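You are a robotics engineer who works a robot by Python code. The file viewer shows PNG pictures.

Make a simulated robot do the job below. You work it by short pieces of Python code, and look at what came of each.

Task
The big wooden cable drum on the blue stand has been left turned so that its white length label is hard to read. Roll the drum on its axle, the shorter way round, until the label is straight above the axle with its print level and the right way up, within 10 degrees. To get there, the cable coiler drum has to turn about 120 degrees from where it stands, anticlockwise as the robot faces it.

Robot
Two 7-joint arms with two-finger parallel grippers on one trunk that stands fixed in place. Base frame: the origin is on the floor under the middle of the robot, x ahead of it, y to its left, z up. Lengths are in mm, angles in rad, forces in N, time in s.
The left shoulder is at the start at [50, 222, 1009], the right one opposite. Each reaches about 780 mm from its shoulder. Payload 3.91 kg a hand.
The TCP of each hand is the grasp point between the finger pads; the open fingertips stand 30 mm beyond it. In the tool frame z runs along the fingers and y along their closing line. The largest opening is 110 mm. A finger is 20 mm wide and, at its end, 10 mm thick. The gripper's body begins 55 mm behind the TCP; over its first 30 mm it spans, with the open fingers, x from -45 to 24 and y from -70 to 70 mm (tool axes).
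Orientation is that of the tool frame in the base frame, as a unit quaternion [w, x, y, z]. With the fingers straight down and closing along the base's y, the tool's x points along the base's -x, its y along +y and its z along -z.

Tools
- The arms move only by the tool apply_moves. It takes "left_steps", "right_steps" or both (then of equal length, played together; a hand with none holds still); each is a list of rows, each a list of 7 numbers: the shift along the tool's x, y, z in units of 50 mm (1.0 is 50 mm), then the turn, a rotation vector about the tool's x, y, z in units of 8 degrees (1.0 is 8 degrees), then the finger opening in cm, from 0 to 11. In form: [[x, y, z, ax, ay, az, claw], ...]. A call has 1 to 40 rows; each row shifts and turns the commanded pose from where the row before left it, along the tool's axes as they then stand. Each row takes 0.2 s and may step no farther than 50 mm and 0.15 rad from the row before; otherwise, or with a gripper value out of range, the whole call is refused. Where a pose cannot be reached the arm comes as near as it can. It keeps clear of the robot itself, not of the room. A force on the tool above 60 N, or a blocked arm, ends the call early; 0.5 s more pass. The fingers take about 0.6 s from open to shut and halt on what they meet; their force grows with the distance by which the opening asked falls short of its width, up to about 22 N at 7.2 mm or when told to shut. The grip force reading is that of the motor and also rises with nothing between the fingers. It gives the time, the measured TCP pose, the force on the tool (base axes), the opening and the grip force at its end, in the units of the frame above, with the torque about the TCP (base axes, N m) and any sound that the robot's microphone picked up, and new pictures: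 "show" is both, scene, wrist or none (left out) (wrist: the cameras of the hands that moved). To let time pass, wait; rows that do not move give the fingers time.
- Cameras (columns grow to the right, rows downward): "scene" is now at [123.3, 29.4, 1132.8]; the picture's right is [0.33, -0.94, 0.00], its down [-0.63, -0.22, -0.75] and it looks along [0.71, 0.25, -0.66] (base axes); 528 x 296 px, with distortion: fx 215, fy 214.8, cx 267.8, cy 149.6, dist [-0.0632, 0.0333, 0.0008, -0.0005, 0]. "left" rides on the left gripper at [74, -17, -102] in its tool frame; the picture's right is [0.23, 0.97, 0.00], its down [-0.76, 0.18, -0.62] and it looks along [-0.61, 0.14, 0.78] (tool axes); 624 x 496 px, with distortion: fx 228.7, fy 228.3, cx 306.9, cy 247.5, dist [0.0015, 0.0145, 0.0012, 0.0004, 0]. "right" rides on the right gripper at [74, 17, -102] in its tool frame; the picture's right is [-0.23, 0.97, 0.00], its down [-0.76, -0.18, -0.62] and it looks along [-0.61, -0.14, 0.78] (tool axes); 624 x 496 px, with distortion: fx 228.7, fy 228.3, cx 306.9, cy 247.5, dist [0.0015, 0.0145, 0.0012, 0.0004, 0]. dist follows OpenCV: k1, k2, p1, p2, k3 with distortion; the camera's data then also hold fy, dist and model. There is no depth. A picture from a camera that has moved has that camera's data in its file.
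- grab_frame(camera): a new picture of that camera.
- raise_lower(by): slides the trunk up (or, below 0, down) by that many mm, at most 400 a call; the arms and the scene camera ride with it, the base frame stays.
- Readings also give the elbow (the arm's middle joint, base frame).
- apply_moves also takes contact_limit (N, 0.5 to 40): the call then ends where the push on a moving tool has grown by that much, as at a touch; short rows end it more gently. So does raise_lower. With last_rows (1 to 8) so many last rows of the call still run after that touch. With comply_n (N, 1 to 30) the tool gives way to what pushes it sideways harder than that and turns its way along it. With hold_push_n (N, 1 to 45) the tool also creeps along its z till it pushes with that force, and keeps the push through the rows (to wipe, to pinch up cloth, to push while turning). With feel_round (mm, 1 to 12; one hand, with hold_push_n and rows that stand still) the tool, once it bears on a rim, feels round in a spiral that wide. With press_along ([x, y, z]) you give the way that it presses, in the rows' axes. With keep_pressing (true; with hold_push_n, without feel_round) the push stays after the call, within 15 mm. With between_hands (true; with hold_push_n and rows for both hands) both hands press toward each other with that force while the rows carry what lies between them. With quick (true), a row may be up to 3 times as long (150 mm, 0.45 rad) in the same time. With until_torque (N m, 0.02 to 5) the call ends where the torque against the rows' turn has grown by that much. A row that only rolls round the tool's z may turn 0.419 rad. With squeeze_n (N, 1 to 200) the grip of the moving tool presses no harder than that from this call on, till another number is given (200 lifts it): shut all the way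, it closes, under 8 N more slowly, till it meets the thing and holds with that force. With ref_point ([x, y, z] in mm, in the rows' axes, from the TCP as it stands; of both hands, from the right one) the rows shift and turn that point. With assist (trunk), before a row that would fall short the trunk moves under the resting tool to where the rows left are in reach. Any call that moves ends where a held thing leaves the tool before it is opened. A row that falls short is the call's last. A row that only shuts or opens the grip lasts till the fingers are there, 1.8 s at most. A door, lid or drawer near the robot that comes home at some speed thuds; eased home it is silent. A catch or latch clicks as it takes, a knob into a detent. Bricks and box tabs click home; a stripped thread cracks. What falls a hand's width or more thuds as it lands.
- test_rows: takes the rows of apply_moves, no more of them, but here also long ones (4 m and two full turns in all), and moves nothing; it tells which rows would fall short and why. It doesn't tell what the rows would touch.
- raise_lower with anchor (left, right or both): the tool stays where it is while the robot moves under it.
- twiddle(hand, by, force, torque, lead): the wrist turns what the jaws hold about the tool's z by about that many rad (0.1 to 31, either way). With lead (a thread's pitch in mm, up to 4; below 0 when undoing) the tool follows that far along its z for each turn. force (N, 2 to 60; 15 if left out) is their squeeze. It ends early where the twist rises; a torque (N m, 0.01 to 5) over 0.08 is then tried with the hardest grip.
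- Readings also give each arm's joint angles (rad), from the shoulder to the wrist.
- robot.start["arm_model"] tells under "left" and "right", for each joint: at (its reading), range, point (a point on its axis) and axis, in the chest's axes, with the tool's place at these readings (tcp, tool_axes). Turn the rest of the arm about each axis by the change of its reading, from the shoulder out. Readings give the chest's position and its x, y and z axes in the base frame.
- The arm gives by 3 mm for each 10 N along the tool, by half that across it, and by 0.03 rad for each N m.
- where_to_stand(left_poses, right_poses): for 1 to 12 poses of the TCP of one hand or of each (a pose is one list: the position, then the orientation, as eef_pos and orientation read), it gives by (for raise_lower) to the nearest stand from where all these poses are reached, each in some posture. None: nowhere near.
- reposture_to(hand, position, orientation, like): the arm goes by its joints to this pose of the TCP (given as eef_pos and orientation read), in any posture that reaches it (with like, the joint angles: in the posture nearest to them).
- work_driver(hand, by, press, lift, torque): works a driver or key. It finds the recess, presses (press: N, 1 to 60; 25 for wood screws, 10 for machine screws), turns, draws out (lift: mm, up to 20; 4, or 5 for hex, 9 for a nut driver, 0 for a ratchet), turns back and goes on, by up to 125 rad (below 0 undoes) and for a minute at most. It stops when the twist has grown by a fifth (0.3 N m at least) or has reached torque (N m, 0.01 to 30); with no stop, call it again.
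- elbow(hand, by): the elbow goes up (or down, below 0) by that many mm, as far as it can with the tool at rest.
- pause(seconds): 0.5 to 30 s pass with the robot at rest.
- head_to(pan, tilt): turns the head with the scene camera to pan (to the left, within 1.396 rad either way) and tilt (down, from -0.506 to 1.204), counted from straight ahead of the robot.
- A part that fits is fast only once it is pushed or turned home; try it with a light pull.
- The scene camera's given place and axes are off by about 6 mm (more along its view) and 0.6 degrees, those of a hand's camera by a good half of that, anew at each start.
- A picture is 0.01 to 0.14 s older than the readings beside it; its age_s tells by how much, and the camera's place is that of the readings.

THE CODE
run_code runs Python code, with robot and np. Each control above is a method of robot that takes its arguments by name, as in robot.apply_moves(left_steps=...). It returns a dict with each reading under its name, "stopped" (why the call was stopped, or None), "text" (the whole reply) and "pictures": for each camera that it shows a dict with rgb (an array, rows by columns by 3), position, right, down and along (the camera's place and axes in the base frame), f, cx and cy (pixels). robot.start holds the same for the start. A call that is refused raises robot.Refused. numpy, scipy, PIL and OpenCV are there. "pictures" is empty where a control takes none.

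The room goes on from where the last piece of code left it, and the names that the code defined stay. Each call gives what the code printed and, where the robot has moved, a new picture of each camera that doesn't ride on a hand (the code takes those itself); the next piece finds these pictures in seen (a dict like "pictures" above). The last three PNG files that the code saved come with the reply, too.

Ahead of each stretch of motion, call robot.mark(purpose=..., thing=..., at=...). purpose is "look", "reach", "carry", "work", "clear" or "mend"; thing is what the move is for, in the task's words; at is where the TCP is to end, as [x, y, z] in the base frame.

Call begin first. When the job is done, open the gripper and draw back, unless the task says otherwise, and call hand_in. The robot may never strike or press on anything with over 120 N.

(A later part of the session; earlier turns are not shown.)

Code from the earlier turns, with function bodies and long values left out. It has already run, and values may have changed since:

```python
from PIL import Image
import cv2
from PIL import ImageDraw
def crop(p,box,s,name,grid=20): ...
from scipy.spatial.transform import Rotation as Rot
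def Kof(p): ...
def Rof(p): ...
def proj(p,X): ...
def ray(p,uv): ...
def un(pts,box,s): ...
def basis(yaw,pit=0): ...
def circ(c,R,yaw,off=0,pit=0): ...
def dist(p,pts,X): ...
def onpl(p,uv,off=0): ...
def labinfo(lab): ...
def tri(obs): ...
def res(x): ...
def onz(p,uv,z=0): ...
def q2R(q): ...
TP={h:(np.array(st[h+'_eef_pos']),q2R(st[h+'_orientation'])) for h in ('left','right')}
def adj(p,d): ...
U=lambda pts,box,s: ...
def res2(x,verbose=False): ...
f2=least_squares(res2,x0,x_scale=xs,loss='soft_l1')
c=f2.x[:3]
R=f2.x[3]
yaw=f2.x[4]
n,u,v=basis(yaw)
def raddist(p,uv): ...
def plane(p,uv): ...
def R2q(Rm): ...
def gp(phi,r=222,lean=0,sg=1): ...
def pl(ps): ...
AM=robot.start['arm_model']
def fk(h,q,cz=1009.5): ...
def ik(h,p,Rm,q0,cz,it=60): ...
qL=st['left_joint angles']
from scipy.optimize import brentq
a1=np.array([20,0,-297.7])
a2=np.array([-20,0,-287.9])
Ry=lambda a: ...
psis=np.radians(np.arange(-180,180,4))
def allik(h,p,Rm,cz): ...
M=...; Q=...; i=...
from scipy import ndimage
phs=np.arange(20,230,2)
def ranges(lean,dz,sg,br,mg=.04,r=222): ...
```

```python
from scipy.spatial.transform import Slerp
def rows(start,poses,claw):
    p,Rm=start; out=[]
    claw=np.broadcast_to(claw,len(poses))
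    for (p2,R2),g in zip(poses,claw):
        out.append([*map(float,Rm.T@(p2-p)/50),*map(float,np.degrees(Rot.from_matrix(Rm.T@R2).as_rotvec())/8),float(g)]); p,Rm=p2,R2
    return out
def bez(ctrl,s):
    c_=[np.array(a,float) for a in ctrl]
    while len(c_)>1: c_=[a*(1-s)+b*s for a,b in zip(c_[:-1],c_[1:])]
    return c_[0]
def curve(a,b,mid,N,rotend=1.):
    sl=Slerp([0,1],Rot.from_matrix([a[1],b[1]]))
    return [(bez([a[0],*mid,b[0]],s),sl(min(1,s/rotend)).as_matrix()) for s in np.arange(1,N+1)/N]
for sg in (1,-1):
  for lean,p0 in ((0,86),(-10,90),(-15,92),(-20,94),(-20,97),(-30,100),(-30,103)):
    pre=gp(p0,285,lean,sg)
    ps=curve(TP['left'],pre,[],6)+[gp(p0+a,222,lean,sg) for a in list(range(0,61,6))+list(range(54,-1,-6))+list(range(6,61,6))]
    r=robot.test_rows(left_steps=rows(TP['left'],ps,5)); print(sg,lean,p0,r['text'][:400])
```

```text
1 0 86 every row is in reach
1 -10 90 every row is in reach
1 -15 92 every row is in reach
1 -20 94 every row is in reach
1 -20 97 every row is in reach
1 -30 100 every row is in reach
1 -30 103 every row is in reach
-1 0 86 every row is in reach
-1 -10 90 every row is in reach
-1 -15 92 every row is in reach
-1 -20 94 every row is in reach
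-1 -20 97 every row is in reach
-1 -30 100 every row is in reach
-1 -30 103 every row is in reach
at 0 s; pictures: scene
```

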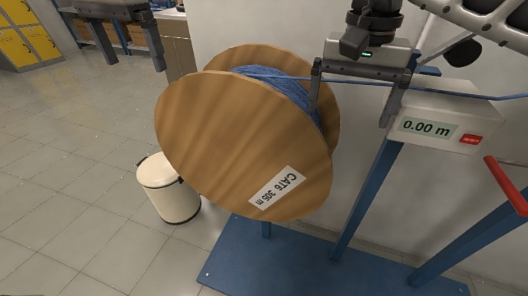

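```python
for sg in (1,-1):
  for lean,p0 in ((0,70),(0,80),(-20,80),(-20,86),(-20,94),(-45,95),(-45,105)):
    pre=gp(p0,285,lean,sg)
    ps=curve(TP['left'],pre,[],9)+[gp(p0+a,222,lean,sg) for a in range(0,121,5)]
    r=robot.test_rows(left_steps=rows(TP['left'],ps,5)); print(sg,lean,p0,r['text'][:700],'\n')
```

```text
1 0 70 left hand would fall short: row 7, 8, 9, 10, 11, 27, 28, 29, 30, 31, 32, 33, 34 (row 7: joint 2, 6 at its end (1 is at the shoulder); short by 20.0 mm and 0.105 rad; the last pose is in reach with the trunk moved by -200.0 mm; with assist the robot looks for a place from which the rows are in reach) 

1 0 80 left hand would fall short: row 9, 25, 26, 27, 28, 29, 30, 31, 32, 33, 34 (row 9: joint 2, 6 at its end (1 is at the shoulder); short by 20.0 mm and 0.122 rad; the last pose is in reach with the trunk moved by -200.0 mm; with assist the robot looks for a place from which the rows are in reach) 

1 -20 80 left hand would fall short: row 7, 8, 9, 10, 11, 27, 28, 29, 30, 31, 32, 33, 34 (row 7: joint 2, 6 at its end (1 is at the shoulder); short by 22.0 mm and 0.14 rad; the last pose is in reach with the trunk moved by -150.0 mm; with assist the robot looks for a place from which the rows are in reach) 

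1 -20 86 left hand would fall short: row 8, 9, 10, 26, 27, 28, 29, 30, 31, 32, 33, 34 (row 8: joint 2, 6 at its end (1 is at the shoulder); short by 15.0 mm and 0.105 rad; the last pose is in reach with the trunk moved by -250.0 mm; with assist the robot looks for a place from which the rows are in reach) 

1 -20 94 left hand would fall short: row 25, 26, 27, 28, 29, 30, 31, 32, 33, 34 (row 25: joint 1, 5 at its end (1 is at the shoulder); short by 18.0 mm and 0.087 rad; the last pose is in reach with the trunk moved by -250.0 mm; with assist the robot looks for a place from which the rows are in reach) 

1 -45 95 left hand would fall short: row 7, 8, 9, 10, 28, 29, 30, 31, 32, 33, 34 (row 7: joint 2, 6 at its end (1 is at the shoulder); short by 12.0 mm and 0.087 rad; the last pose is in reach with the trunk moved by -200.0 mm; with assist the robot looks for a place from which the rows are in reach) 

1 -45 105 left hand would fall short: row 26, 27, 28, 29, 30, 31, 32, 33, 34 (row 26: joint 1, 5 at its end (1 is at the shoulder); short by 21.0 mm and 0.105 rad; the last pose is in reach with the trunk moved by -200.0 mm; with assist the robot looks for a place from which the rows are in reach) 

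-1 0 70 left hand would fall short: row 7, 8, 9, 10, 11, 27, 28, 29, 30, 31, 32, 33, 34 (row 7: joint 2, 6 at its end (1 is at the shoulder); short by 9.0 mm and 0.035 rad; the last pose is in reach with the trunk moved by -200.0 mm; with assist the robot looks for a place from which the rows are in reach) 

-1 0 80 left hand would fall short: row 9, 25, 26, 27, 28, 29, 30, 31, 32, 33, 34 (row 9: joint 2, 6 at its end (1 is at the shoulder); short by 17.0 mm and 0.105 rad; the last pose is in reach with the trunk moved by -200.0 mm; with assist the robot looks for a place from which the rows are in reach) 

-1 -20 80 left hand would fall short: row 8, 9, 10, 11, 28, 29, 30, 31, 32, 33, 34 (row 8: joint 2, 6 at its end (1 is at the shoulder); short by 27.0 mm and 0.175 rad; the last pose is in reach with the trunk moved by -250.0 mm; with assist the robot looks for a place from which the rows are in reach) 

-1 -20 86 left hand would fall short: row 9, 10, 26, 27, 28, 29, 30, 31, 32, 33, 34 (row 9: joint 2, 6 at its end (1 is at the shoulder); short by 26.0 mm and 0.192 rad; the last pose is in reach with the trunk moved by -250.0 mm; with assist the robot looks for a place from which the rows are in reach) 

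-1 -20 94 left hand would fall short: row 25, 26, 27, 28, 29, 30, 31, 32, 33, 34 (row 25: joint 1, 5 at its end (1 is at the shoulder); short by 18.0 mm and 0.087 rad; the last pose is in reach with the trunk moved by -250.0 mm; with assist the robot looks for a place from which the rows are in reach) 

-1 -45 95 left hand would fall short: row 8, 9, 10, 28, 29, 30, 31, 32, 33, 34 (row 8: joint 2, 6 at its end (1 is at the shoulder); short by 6.0 mm and 0.052 rad; the last pose is in reach with the trunk moved by -200.0 mm; with assist the robot looks for a place from which the rows are in reach) 

-1 -45 105 left hand would fall short: row 26, 27, 28, 29, 30, 31, 32, 33, 34 (row 26: joint 1, 5 at its end (1 is at the shoulder); short by 21.0 mm and 0.087 rad; the last pose is in reach with the trunk moved by -200.0 mm; with assist the robot looks for a place from which the rows are in reach)
at 0 s; pictures: scene
```

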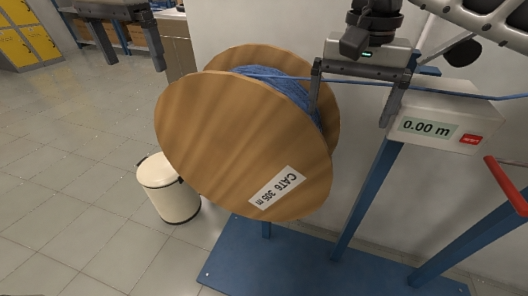

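```python
LEAN=-20;RG=217;P0=98
G=gp(P0,RG,LEAN,1); pre=(G[0]-52*G[1][:,2],G[1])
psL=curve(TP['left'],pre,[[427,365,1060],pre[0]-40*G[1][:,2]],14,.9)
tR=(np.array([435,-60,1040.]),TP['right'][1])
psR=curve(TP['right'],tR,[[465,-30,1010]],14)
def clr(ps,gaps):
    o=[]
    for (p,Rm),g in zip(ps,gaps):
        T=np.array([[sx*10,sy*(g*5+k),30] for sx in(-1,1) for sy in(-1,1) for k in (0,10)])@Rm.T+p-c
        o.append(np.hypot(T@u,T@v).min()-R)
    return np.round(o)
gaps=np.linspace(10.5,5,14)
print(clr(psL,gaps),clr(psR,[11]*14))
rl=rows(TP['left'],psL,gaps); rr=rows(TP['right'],psR,11)
t=robot.test_rows(left_steps=rl,right_steps=rr); print(t['text'])
if 'every row' in t['text'] and clr(psL,gaps).min()>10:
    robot.mark(purpose='reach',thing='rim of the wooden cable drum',at=[float(a) for a in G[0]])
    r=robot.apply_moves(left_steps=rl,right_steps=rr,show='both'); print(r['text'])
    D={k:f2.x[8+6*i:14+6*i] for i,k in enumerate(['scene','left','right'])}
    def over(p,k,s=2):
        q_=adj(p,D[k]); im=Image.fromarray(p['rgb']); im=im.resize((im.width*s,im.height*s),Image.BICUBIC); d=ImageDraw.Draw(im)
        for off in (0,12.2):
            X=circ(c,R,yaw,off)[::10]; Xc=(X-q_['position'])@Rof(q_).T; X=X[Xc[:,2]>.4*np.linalg.norm(Xc,axis=1)]
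            if len(X):
                for q in proj(q_,X):
                    q=(q+.5)*s; d.ellipse([q[0]-1,q[1]-1,q[0]+1,q[1]+1],fill='red')
        im.save(k+'.png')
    for k in ('left','right'): over(r['pictures'][k],k)
```

```text
[30. 32. 34. 35. 36. 37. 37. 37. 36. 35. 32. 28. 23. 15.] [ 0.  8. 15. 23. 30. 38. 45. 52. 58. 65. 72. 78. 84. 90.]
every row is in reach
time_s: 3.3
left_eef_pos: [430.8, 231.2, 1044.0]
left_orientation: [-0.073, 0.703, 0.704, 0.075]
left_contact_force: [-0.3, -0.4, -0.2]
left_torque: [0.01, 0.01, -0.06]
left_finger_gap: 50.2
left_finger_force: 0.0
left_joint angles: [-0.63, 2.546, 0.953, 1.58, 2.149, -1.735, -0.836]
left_elbow: [210.1, 375.6, 1208.9]
right_eef_pos: [436.4, -59.8, 1041.0]
right_orientation: [0.0, 0.0, 1.0, 0.0]
right_contact_force: [-1.3, 0.5, -0.1]
right_torque: [-0.01, -0.01, -0.01]
right_finger_gap: 110.2
right_finger_force: 0.0
right_joint angles: [2.086, 0.337, -1.564, 1.396, -1.112, 1.82, -2.021]
right_elbow: [297.5, -300.8, 1151.7]
left joints allow a turn about the tool's z of: [2.269, -3.84]
right joints allow a turn about the tool's z of: [5.411, -1.047]
trunk travel left (down, up): [-251.0, 231.0]
chest position: [-0.4, -0.4, 1009.5]
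chest axes: [[1.0, 0.0, 0.0], [0.0, 1.0, -0.0001], [0.0, 0.0001, 1.0]]
head pan, tilt: [0.339, 0.724]
at 3 s; pictures: scene, left.png, right.png
```

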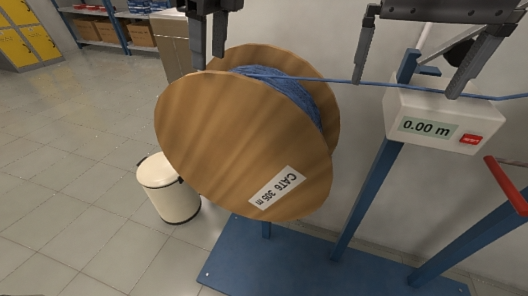

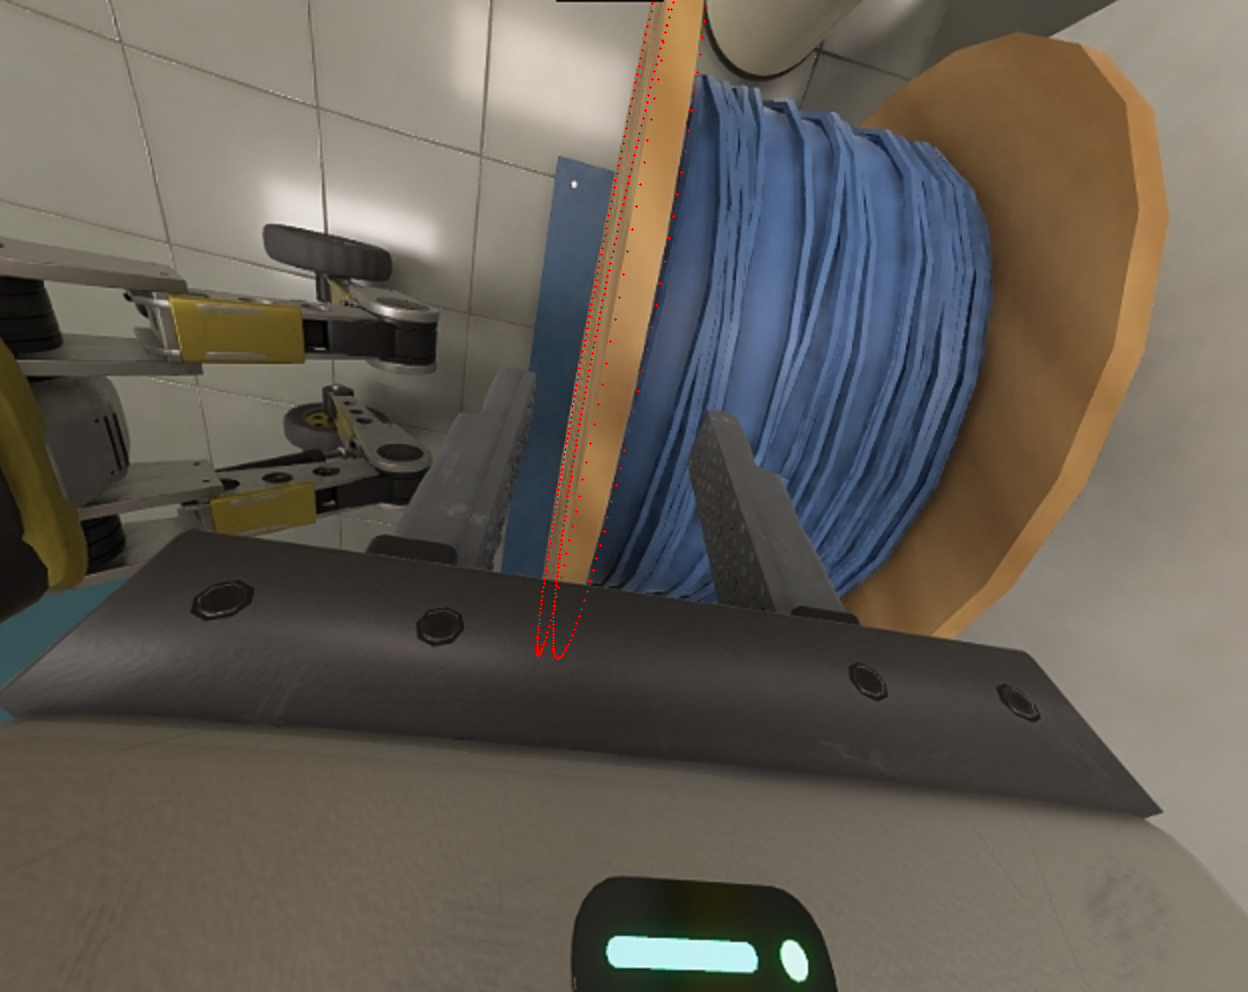

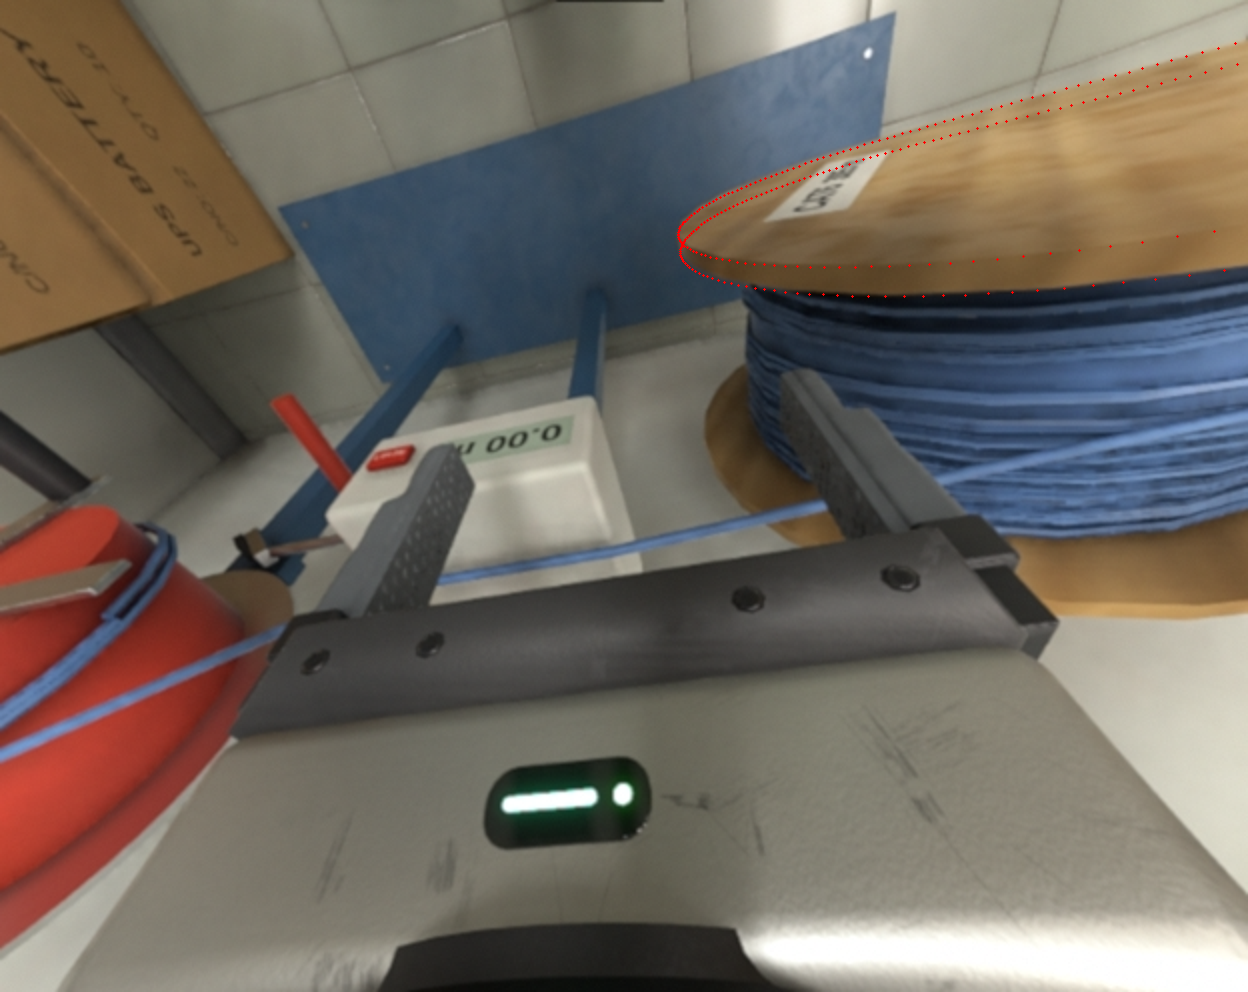

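```python
print(pre[0],G[0],R2q(G[1]))
ps=[(G[0]-k*G[1][:,2],G[1]) for k in (36,20,7,0)]
rl=rows(pre,ps,[4.6,4.2,3.8,3.4])+[[0,0,0,0,0,0,0]]
r=robot.apply_moves(left_steps=rl,show='both'); print(r['text']); over(r['pictures']['left'],'left')
```

```text
[ 431.78490392  228.6521155  1042.41277697] [431.76690588 239.46350844 991.54910173] [np.float64(-0.07397428191760731), np.float64(0.7026475868826446), np.float64(0.7038182784035232), np.float64(0.07385123728057337)]
time_s: 5.0
left_eef_pos: [431.4, 239.2, 989.9]
left_orientation: [-0.074, 0.703, 0.704, 0.074]
left_contact_force: [-0.9, 0.4, 0.4]
left_torque: [-0.03, 0.04, -0.04]
left_finger_gap: 11.8
left_finger_force: 22.0
left_joint angles: [-0.679, 2.491, 0.899, 1.7, 2.08, -1.618, -0.791]
left_elbow: [212.8, 388.7, 1193.4]
right_eef_pos: [436.2, -60.3, 1040.8]
right_orientation: [0.0, 0.001, 1.0, 0.0]
right_contact_force: [0.4, 0.5, 0.8]
right_torque: [0.01, -0.01, -0.01]
right_finger_gap: 110.2
right_finger_force: 0.1
right_joint angles: [2.086, 0.339, -1.564, 1.398, -1.112, 1.82, -2.021]
right_elbow: [297.5, -300.8, 1151.7]
left joints allow a turn about the tool's z of: [2.269, -3.84]
trunk travel left (down, up): [-251.0, 231.0]
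chest position: [-0.5, -0.4, 1009.5]
chest axes: [[1.0, 0.0, 0.0002], [0.0, 1.0, 0.0], [-0.0002, 0.0, 1.0]]
head pan, tilt: [0.339, 0.724]
at 5 s; pictures: scene, left.png
```

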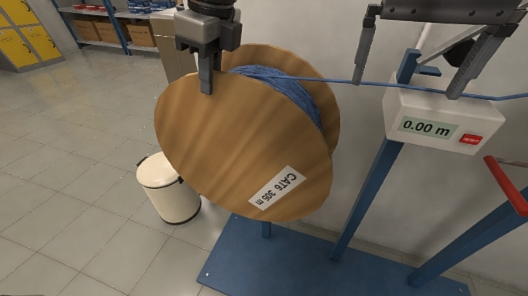

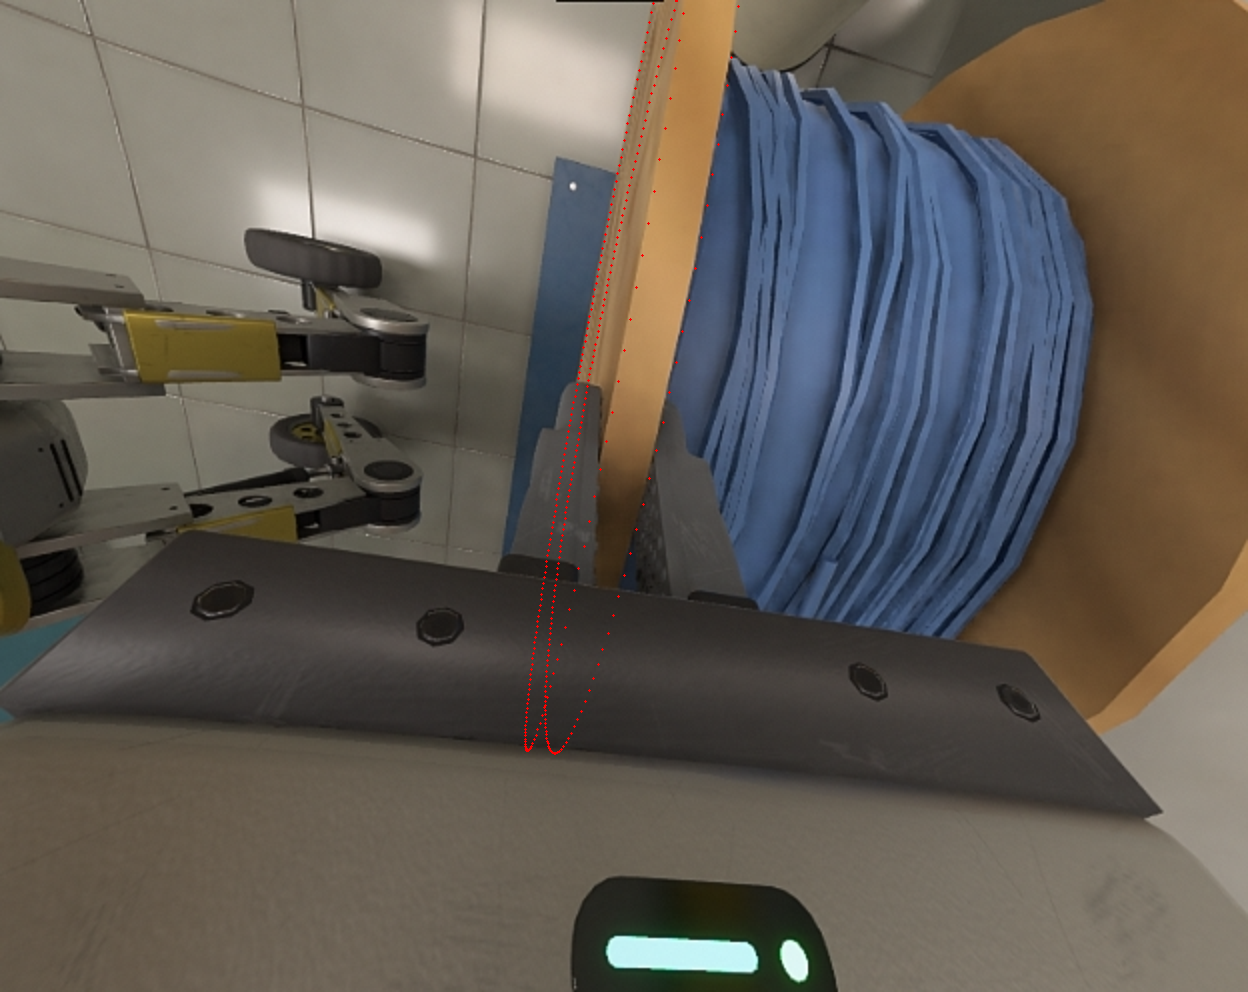

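```python
def ease(N,k=3):
    w=np.minimum(1,np.minimum(np.arange(1,N+1),np.arange(N,0,-1))/(k+1)); return np.cumsum(w)/w.sum()
def label(p):
    q=adj(p,D['scene']); g=np.arange(-230,231,1.); UU,VV=np.meshgrid(g,-g)
    X=c+UU.ravel()[:,None]*u+VV.ravel()[:,None]*v; uv=proj(q,X).reshape(*UU.shape,2).astype(np.float32)
    im=cv2.remap(np.ascontiguousarray(p['rgb']),uv[...,0],uv[...,1],cv2.INTER_CUBIC); Image.fromarray(im).resize((922,922)).save('face.png')
    hsv=cv2.cvtColor(im,cv2.COLOR_RGB2HSV); m=((hsv[...,1]<85)&(hsv[...,2]>110)&(np.hypot(UU,VV)<178)).astype(np.uint8)
    cs,_=cv2.findContours(m,cv2.RETR_EXTERNAL,cv2.CHAIN_APPROX_NONE); rc=cv2.minAreaRect(max(cs,key=cv2.contourArea)); b=cv2.boxPoints(rc)
    e=max([b[1]-b[0],b[2]-b[1]],key=np.linalg.norm)
    print('label at',np.degrees(np.arctan2(230-rc[0][1],rc[0][0]-230)).round(1),'size',np.round(rc[1]),'tilt',((np.degrees(np.arctan2(-e[1],e[0]))+90)%180-90).round(1))
label(r['pictures']['scene'])
ps=[gp(P0+60*s,RG,LEAN,1) for s in ease(18)]
rl=rows(G,ps,0); t=robot.test_rows(left_steps=rl); print(t['text'])
if 'every row' in t['text']:
    robot.mark(purpose='work',thing='wooden cable drum',at=[float(a) for a in ps[-1][0]])
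    r=robot.apply_moves(left_steps=rl,show='both'); print(r['stopped'],r['text']); print(ps[-1][0],np.round(R2q(ps[-1][1]),3)); over(r['pictures']['left'],'left'); label(r['pictures']['scene'])
```

```text
label at -31.1 size [ 51. 202.] tilt 60.0
every row is in reach
None time_s: 9.0
left_eef_pos: [431.8, 407.8, 857.2]
left_orientation: [0.291, 0.645, 0.643, -0.292]
left_contact_force: [-0.7, -8.4, 0.6]
left_torque: [-0.38, 0.12, 0.07]
left_finger_gap: 11.9
left_finger_force: 22.1
left_joint angles: [-1.08, 1.908, 0.768, 1.213, 2.688, -1.492, -1.84]
left_elbow: [154.5, 497.7, 1049.4]
right_eef_pos: [437.0, -61.4, 1039.3]
right_orientation: [0.0, 0.001, 1.0, 0.0]
right_contact_force: [-0.1, 0.0, 1.0]
right_torque: [0.01, 0.06, 0.01]
right_finger_gap: 110.2
right_finger_force: 0.0
right_joint angles: [2.084, 0.339, -1.566, 1.4, -1.114, 1.819, -2.019]
right_elbow: [297.5, -300.8, 1151.7]
left joints allow a turn about the tool's z of: [1.047, -4.887]
trunk travel left (down, up): [-251.0, 231.0]
chest position: [-0.3, -1.6, 1010.3]
chest axes: [[1.0, 0.0, 0.0001], [0.0, 1.0, 0.0007], [-0.0001, -0.0007, 1.0]]
head pan, tilt: [0.339, 0.724]
[431.48224038 410.46160503 857.95056159] [ 0.288  0.645  0.647 -0.287]
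label at 30.2 size [202.  51.] tilt -59.7
at 9 s; pictures: scene, left.png, face.png
```

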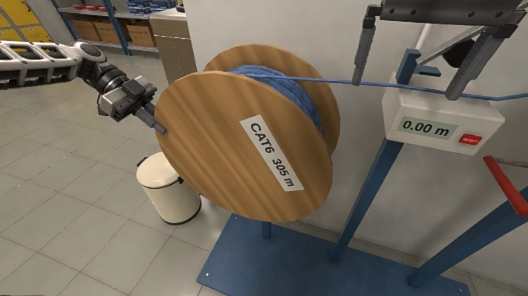

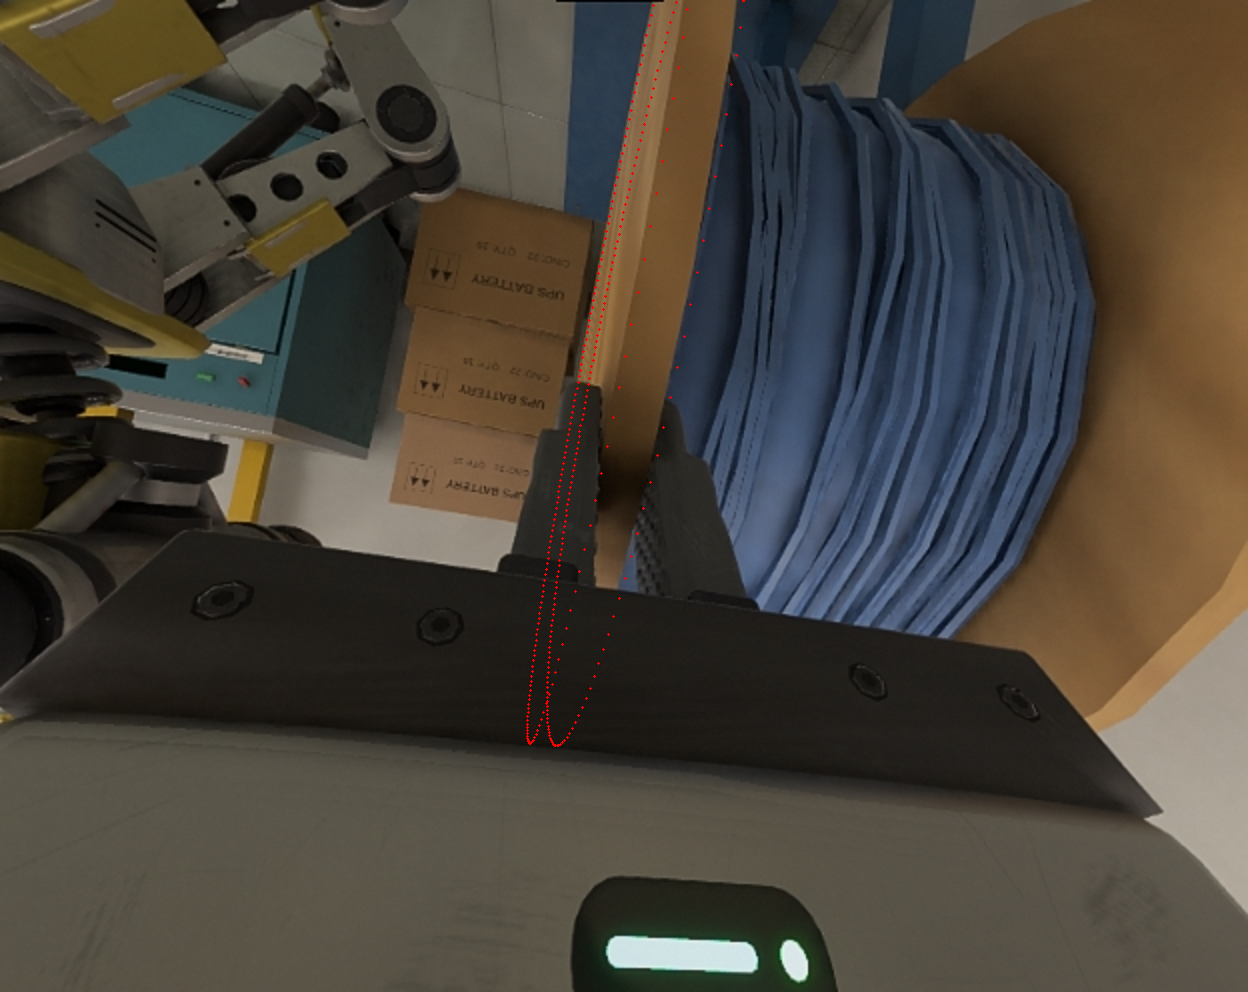

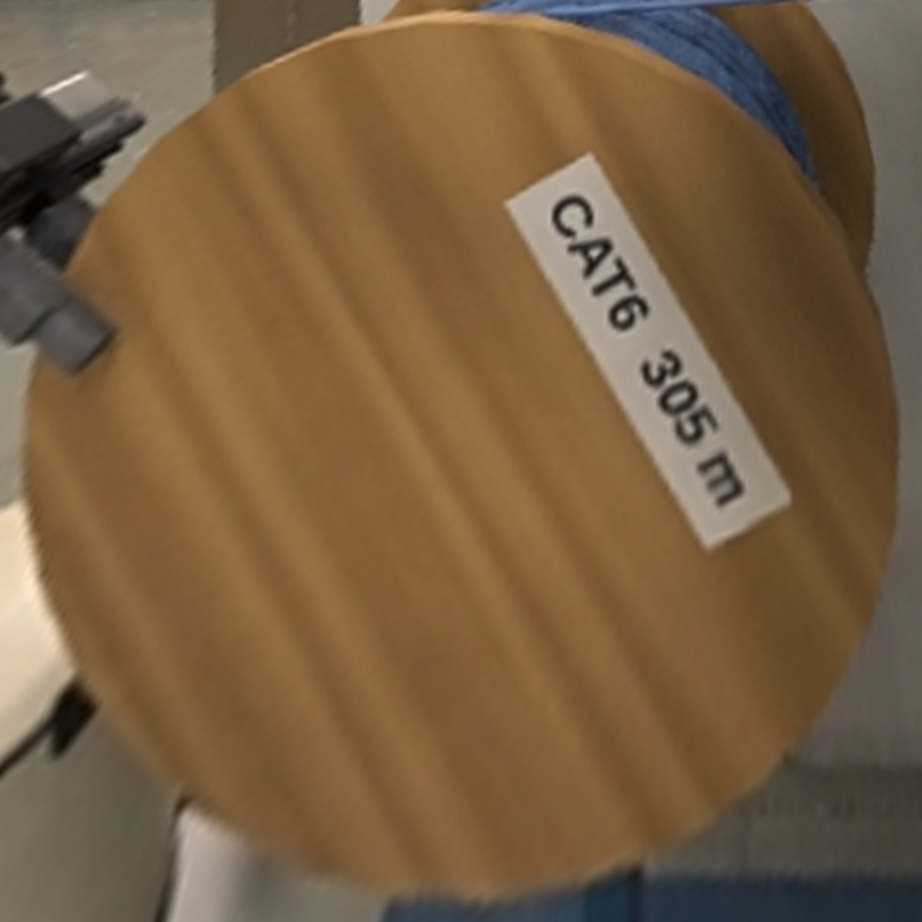

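```python
E1=ps[-1]
ss=ease(11,2)
ps=[gp(P0+60*(1-s),RG+12*np.sin(np.pi*s)**.6 if s<.999 else RG,LEAN,1) for s in ss]
rl=[[0,0,0,0,0,0,4.0]]+rows(E1,ps,4.0)+[[0,0,0,0,0,0,3.4],[0,0,0,0,0,0,0]]
t=robot.test_rows(left_steps=rl); print(t['text'],np.abs(np.array(rl)[:,3:6]).max())
if 'every row' in t['text']:
    robot.mark(purpose='reach',thing='rim of the wooden cable drum',at=[float(a) for a in G[0]])
    r=robot.apply_moves(left_steps=rl,show='both'); print(r['stopped'],r['text']); over(r['pictures']['left'],'left'); label(r['pictures']['scene'])
```

```text
every row is in reach 0.8333333333333368
None time_s: 13.7
left_eef_pos: [430.4, 239.8, 990.8]
left_orientation: [-0.074, 0.703, 0.704, 0.075]
left_contact_force: [5.6, -1.4, 0.4]
left_mean force: [3.51, -0.12, -0.1]
left_torque: [0.05, 0.16, -0.07]
left_finger_gap: 11.8
left_finger_force: 22.2
left_joint angles: [-0.677, 2.491, 0.899, 1.705, 2.08, -1.614, -0.787]
left_elbow: [214.4, 391.3, 1192.2]
right_eef_pos: [437.5, -60.9, 1039.2]
right_orientation: [-0.001, 0.001, 1.0, 0.0]
right_contact_force: [0.1, -0.6, -0.3]
right_mean force: [-0.25, 0.19, -0.1]
right_torque: [0.02, -0.01, -0.02]
right_finger_gap: 110.2
right_finger_force: 0.0
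right_joint angles: [2.084, 0.339, -1.564, 1.4, -1.114, 1.819, -2.019]
right_elbow: [297.5, -300.8, 1151.7]
left joints allow a turn about the tool's z of: [2.269, -3.84]
trunk travel left (down, up): [-252.0, 231.0]
chest position: [0.2, -1.1, 1010.3]
chest axes: [[1.0, 0.0, -0.0006], [0.0, 1.0, 0.0], [0.0006, 0.0, 1.0]]
head pan, tilt: [0.339, 0.724]
label at 30.4 size [202.  51.] tilt -59.6
at 14 s; pictures: scene, left.png, face.png
```

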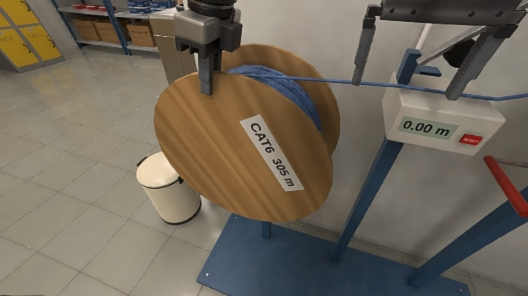

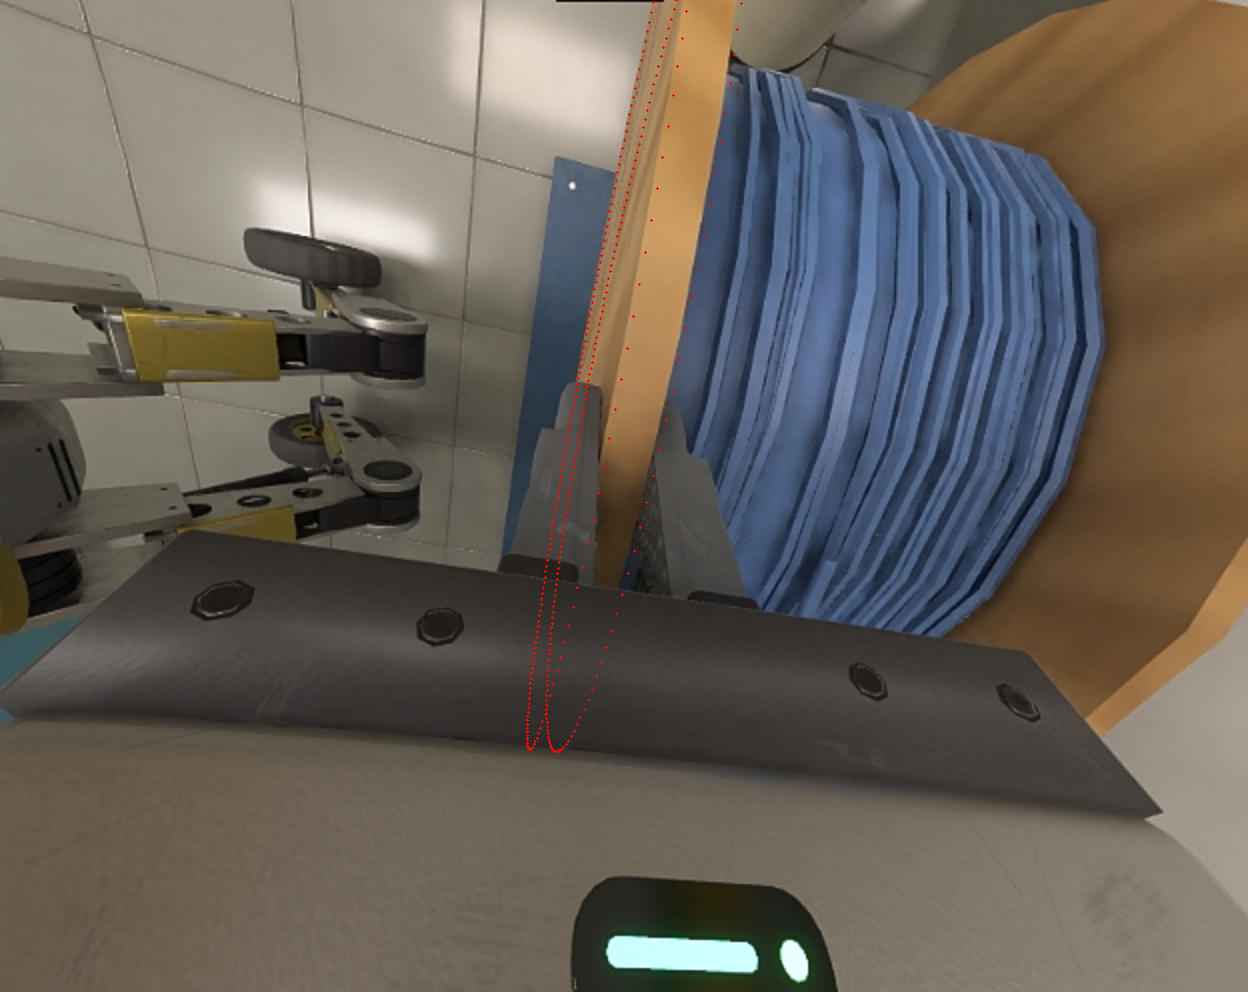

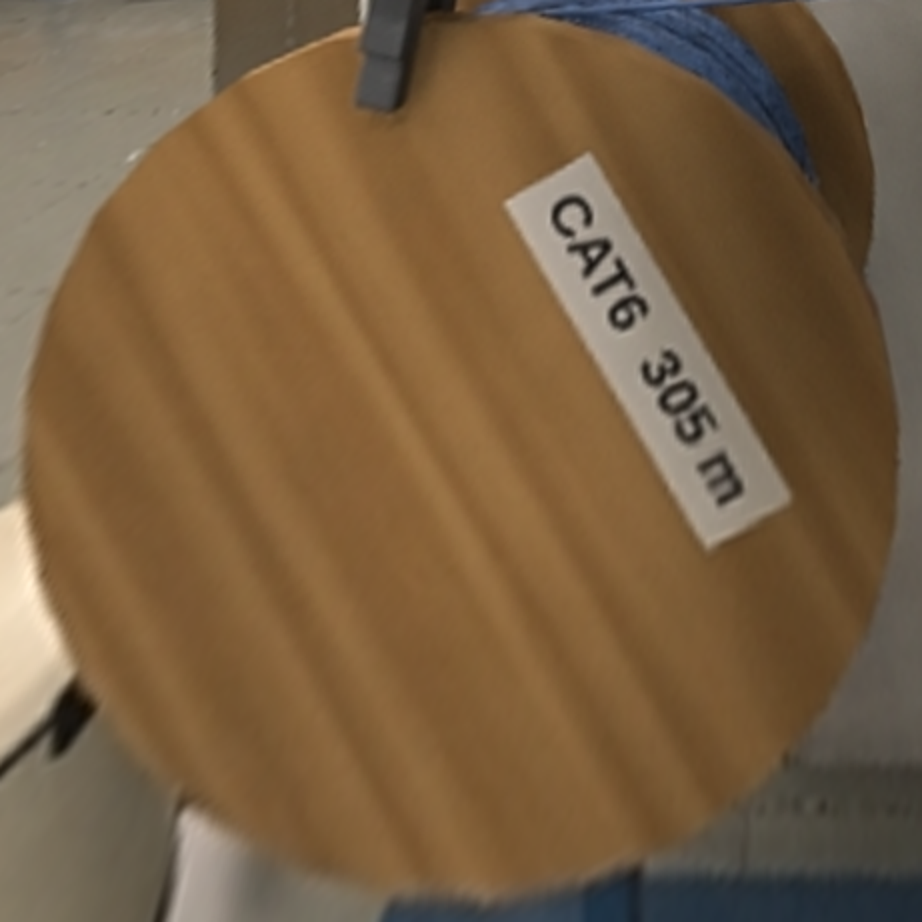

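```python
ps=[gp(P0+59.5*s,RG-1.5*s,LEAN,1) for s in ease(18)]
rl=rows(G,ps,0); t=robot.test_rows(left_steps=rl); print(t['text'])
if 'every row' in t['text']:
    robot.mark(purpose='work',thing='wooden cable drum',at=[float(a) for a in ps[-1][0]])
    r=robot.apply_moves(left_steps=rl,show='both'); print(r['stopped'],r['text']); E2=ps[-1]; label(r['pictures']['scene'])
```

```text
every row is in reach
None time_s: 17.5
left_eef_pos: [430.8, 406.5, 861.1]
left_orientation: [0.289, 0.646, 0.645, -0.288]
left_contact_force: [0.9, -2.6, 0.8]
left_torque: [-0.45, 0.16, 0.04]
left_finger_gap: 11.9
left_finger_force: 22.2
left_joint angles: [-1.052, 1.909, 0.749, 1.227, 2.684, -1.487, -1.827]
left_elbow: [152.1, 499.9, 1053.2]
right_eef_pos: [437.1, -61.0, 1039.4]
right_orientation: [0.0, 0.001, 1.0, 0.0]
right_contact_force: [-0.2, 0.6, 0.1]
right_torque: [0.01, 0.0, 0.0]
right_finger_gap: 110.2
right_finger_force: 0.1
right_joint angles: [2.084, 0.339, -1.564, 1.4, -1.114, 1.819, -2.019]
right_elbow: [297.5, -300.8, 1151.7]
left joints allow a turn about the tool's z of: [1.222, -4.887]
trunk travel left (down, up): [-252.0, 231.0]
chest position: [-0.3, -1.2, 1010.2]
chest axes: [[1.0, 0.0, 0.0], [0.0, 1.0, 0.0001], [0.0, -0.0001, 1.0]]
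head pan, tilt: [0.339, 0.724]
label at 90.8 size [ 51. 201.] tilt 0.0
at 18 s; pictures: scene, face.png
```

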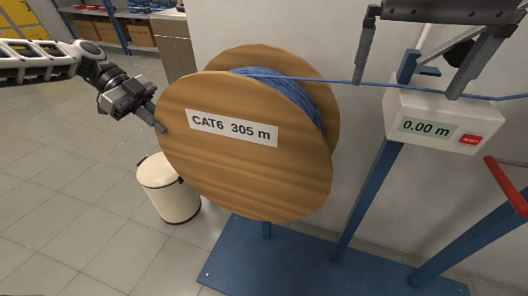

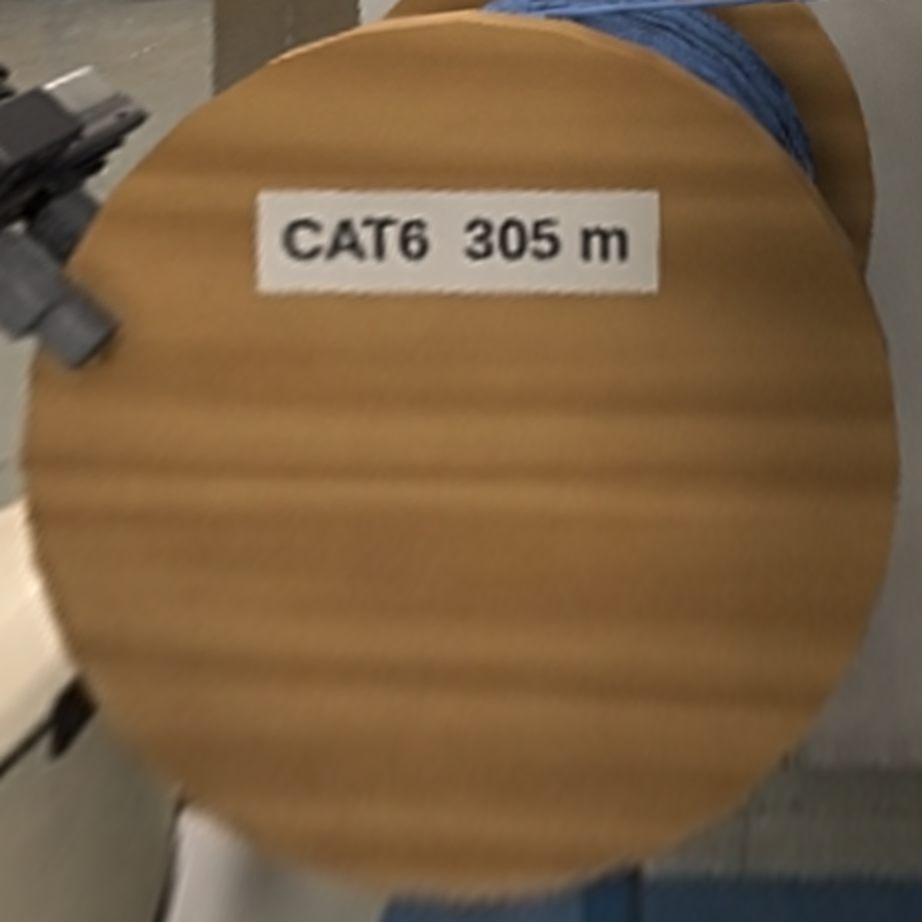

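```python
zt=E2[1][:,2]
end=(E2[0]-120*zt+np.array([-45,0,25]),E2[1])
ps=curve(E2,end,[E2[0]-50*zt,E2[0]-105*zt],7)
rl=[[0,0,0,0,0,0,4.5]]+rows(E2,ps,[6,7.5,9,10,11,11,11])
t=robot.test_rows(left_steps=rl); print(t['text'],clr(ps,[6]*7))
if 'every row' in t['text']:
    robot.mark(purpose='clear',thing='wooden cable drum',at=[float(a) for a in end[0]])
    r=robot.apply_moves(left_steps=rl,show='both'); print(r['stopped'],r['text']); label(r['pictures']['scene'])
    import time; time.sleep(1.5)
    g=robot.grab_frame(camera='scene'); label(g['pictures']['scene'])
    Image.fromarray(g['pictures']['scene']['rgb']).resize((1584,888),Image.LANCZOS).save('scene.png')
```

```text
every row is in reach [-15.   5.  26.  45.  63.  79.  93.]
None time_s: 19.8
left_eef_pos: [382.0, 497.2, 965.0]
left_orientation: [0.284, 0.647, 0.65, -0.281]
left_contact_force: [-0.1, -0.5, -0.1]
left_torque: [-0.04, 0.01, 0.0]
left_finger_gap: 110.1
left_finger_force: 0.1
left_joint angles: [-0.775, 1.84, 0.764, 0.974, 2.548, -1.916, -1.787]
left_elbow: [123.9, 504.2, 1066.1]
right_eef_pos: [437.1, -60.9, 1039.4]
right_orientation: [0.0, 0.001, 1.0, 0.0]
right_contact_force: [-0.1, -0.4, 0.2]
right_torque: [0.0, 0.0, 0.02]
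right_finger_gap: 110.2
right_finger_force: 0.0
right_joint angles: [2.084, 0.339, -1.564, 1.4, -1.114, 1.82, -2.021]
right_elbow: [297.5, -300.8, 1151.7]
left joints allow a turn about the tool's z of: [1.222, -4.887]
trunk travel left (down, up): [-252.0, 231.0]
chest position: [-0.2, -1.1, 1010.1]
chest axes: [[1.0, 0.0, -0.0001], [0.0, 1.0, 0.0], [0.0001, 0.0, 1.0]]
head pan, tilt: [0.339, 0.724]
label at 90.8 size [ 51. 201.] tilt 0.0
label at 90.8 size [ 51. 201.] tilt 0.0
at 20 s; pictures: scene, face.png, scene.png
```

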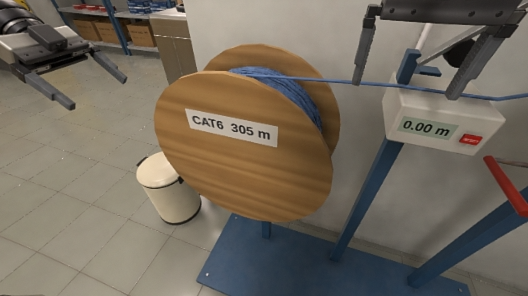

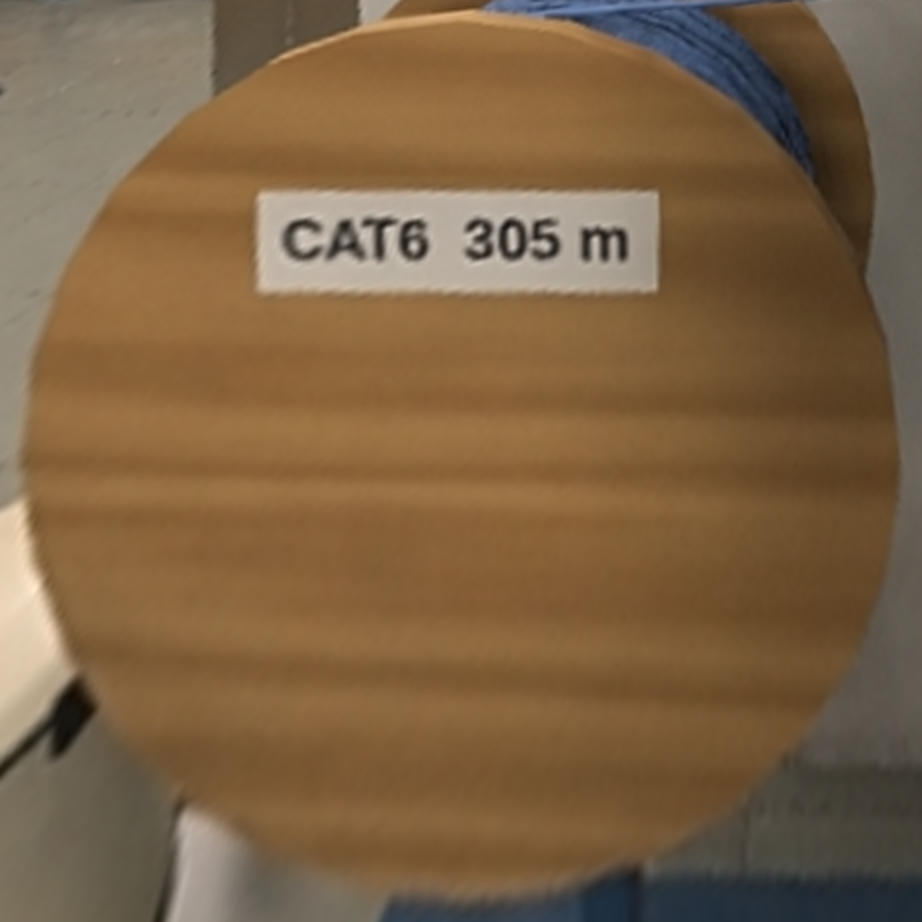

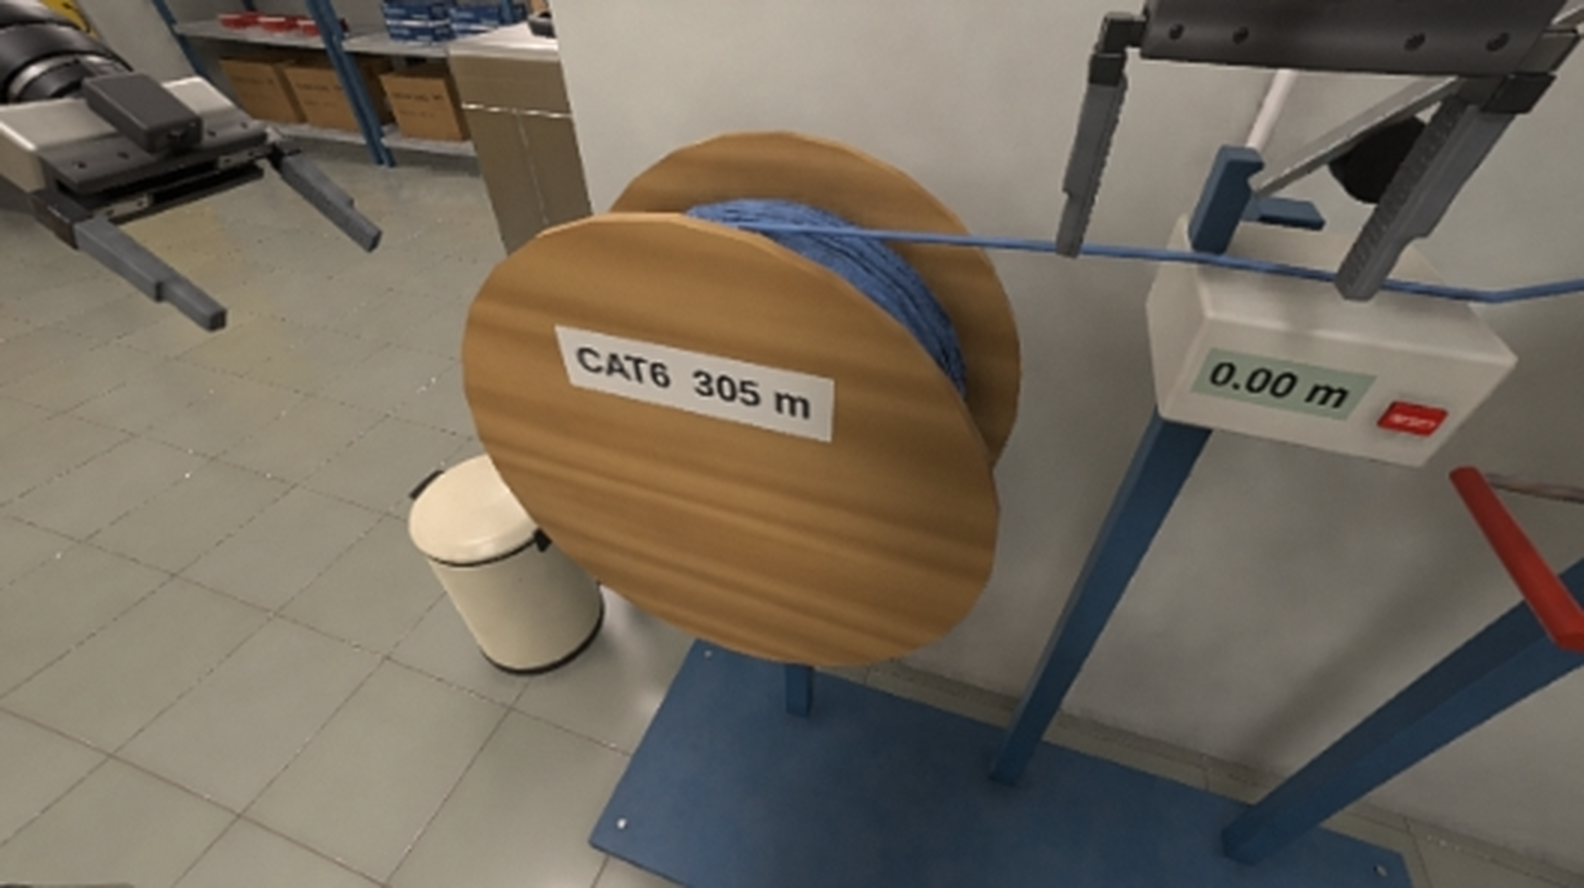

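Request:
hand_in()

```text
Handed in.
```

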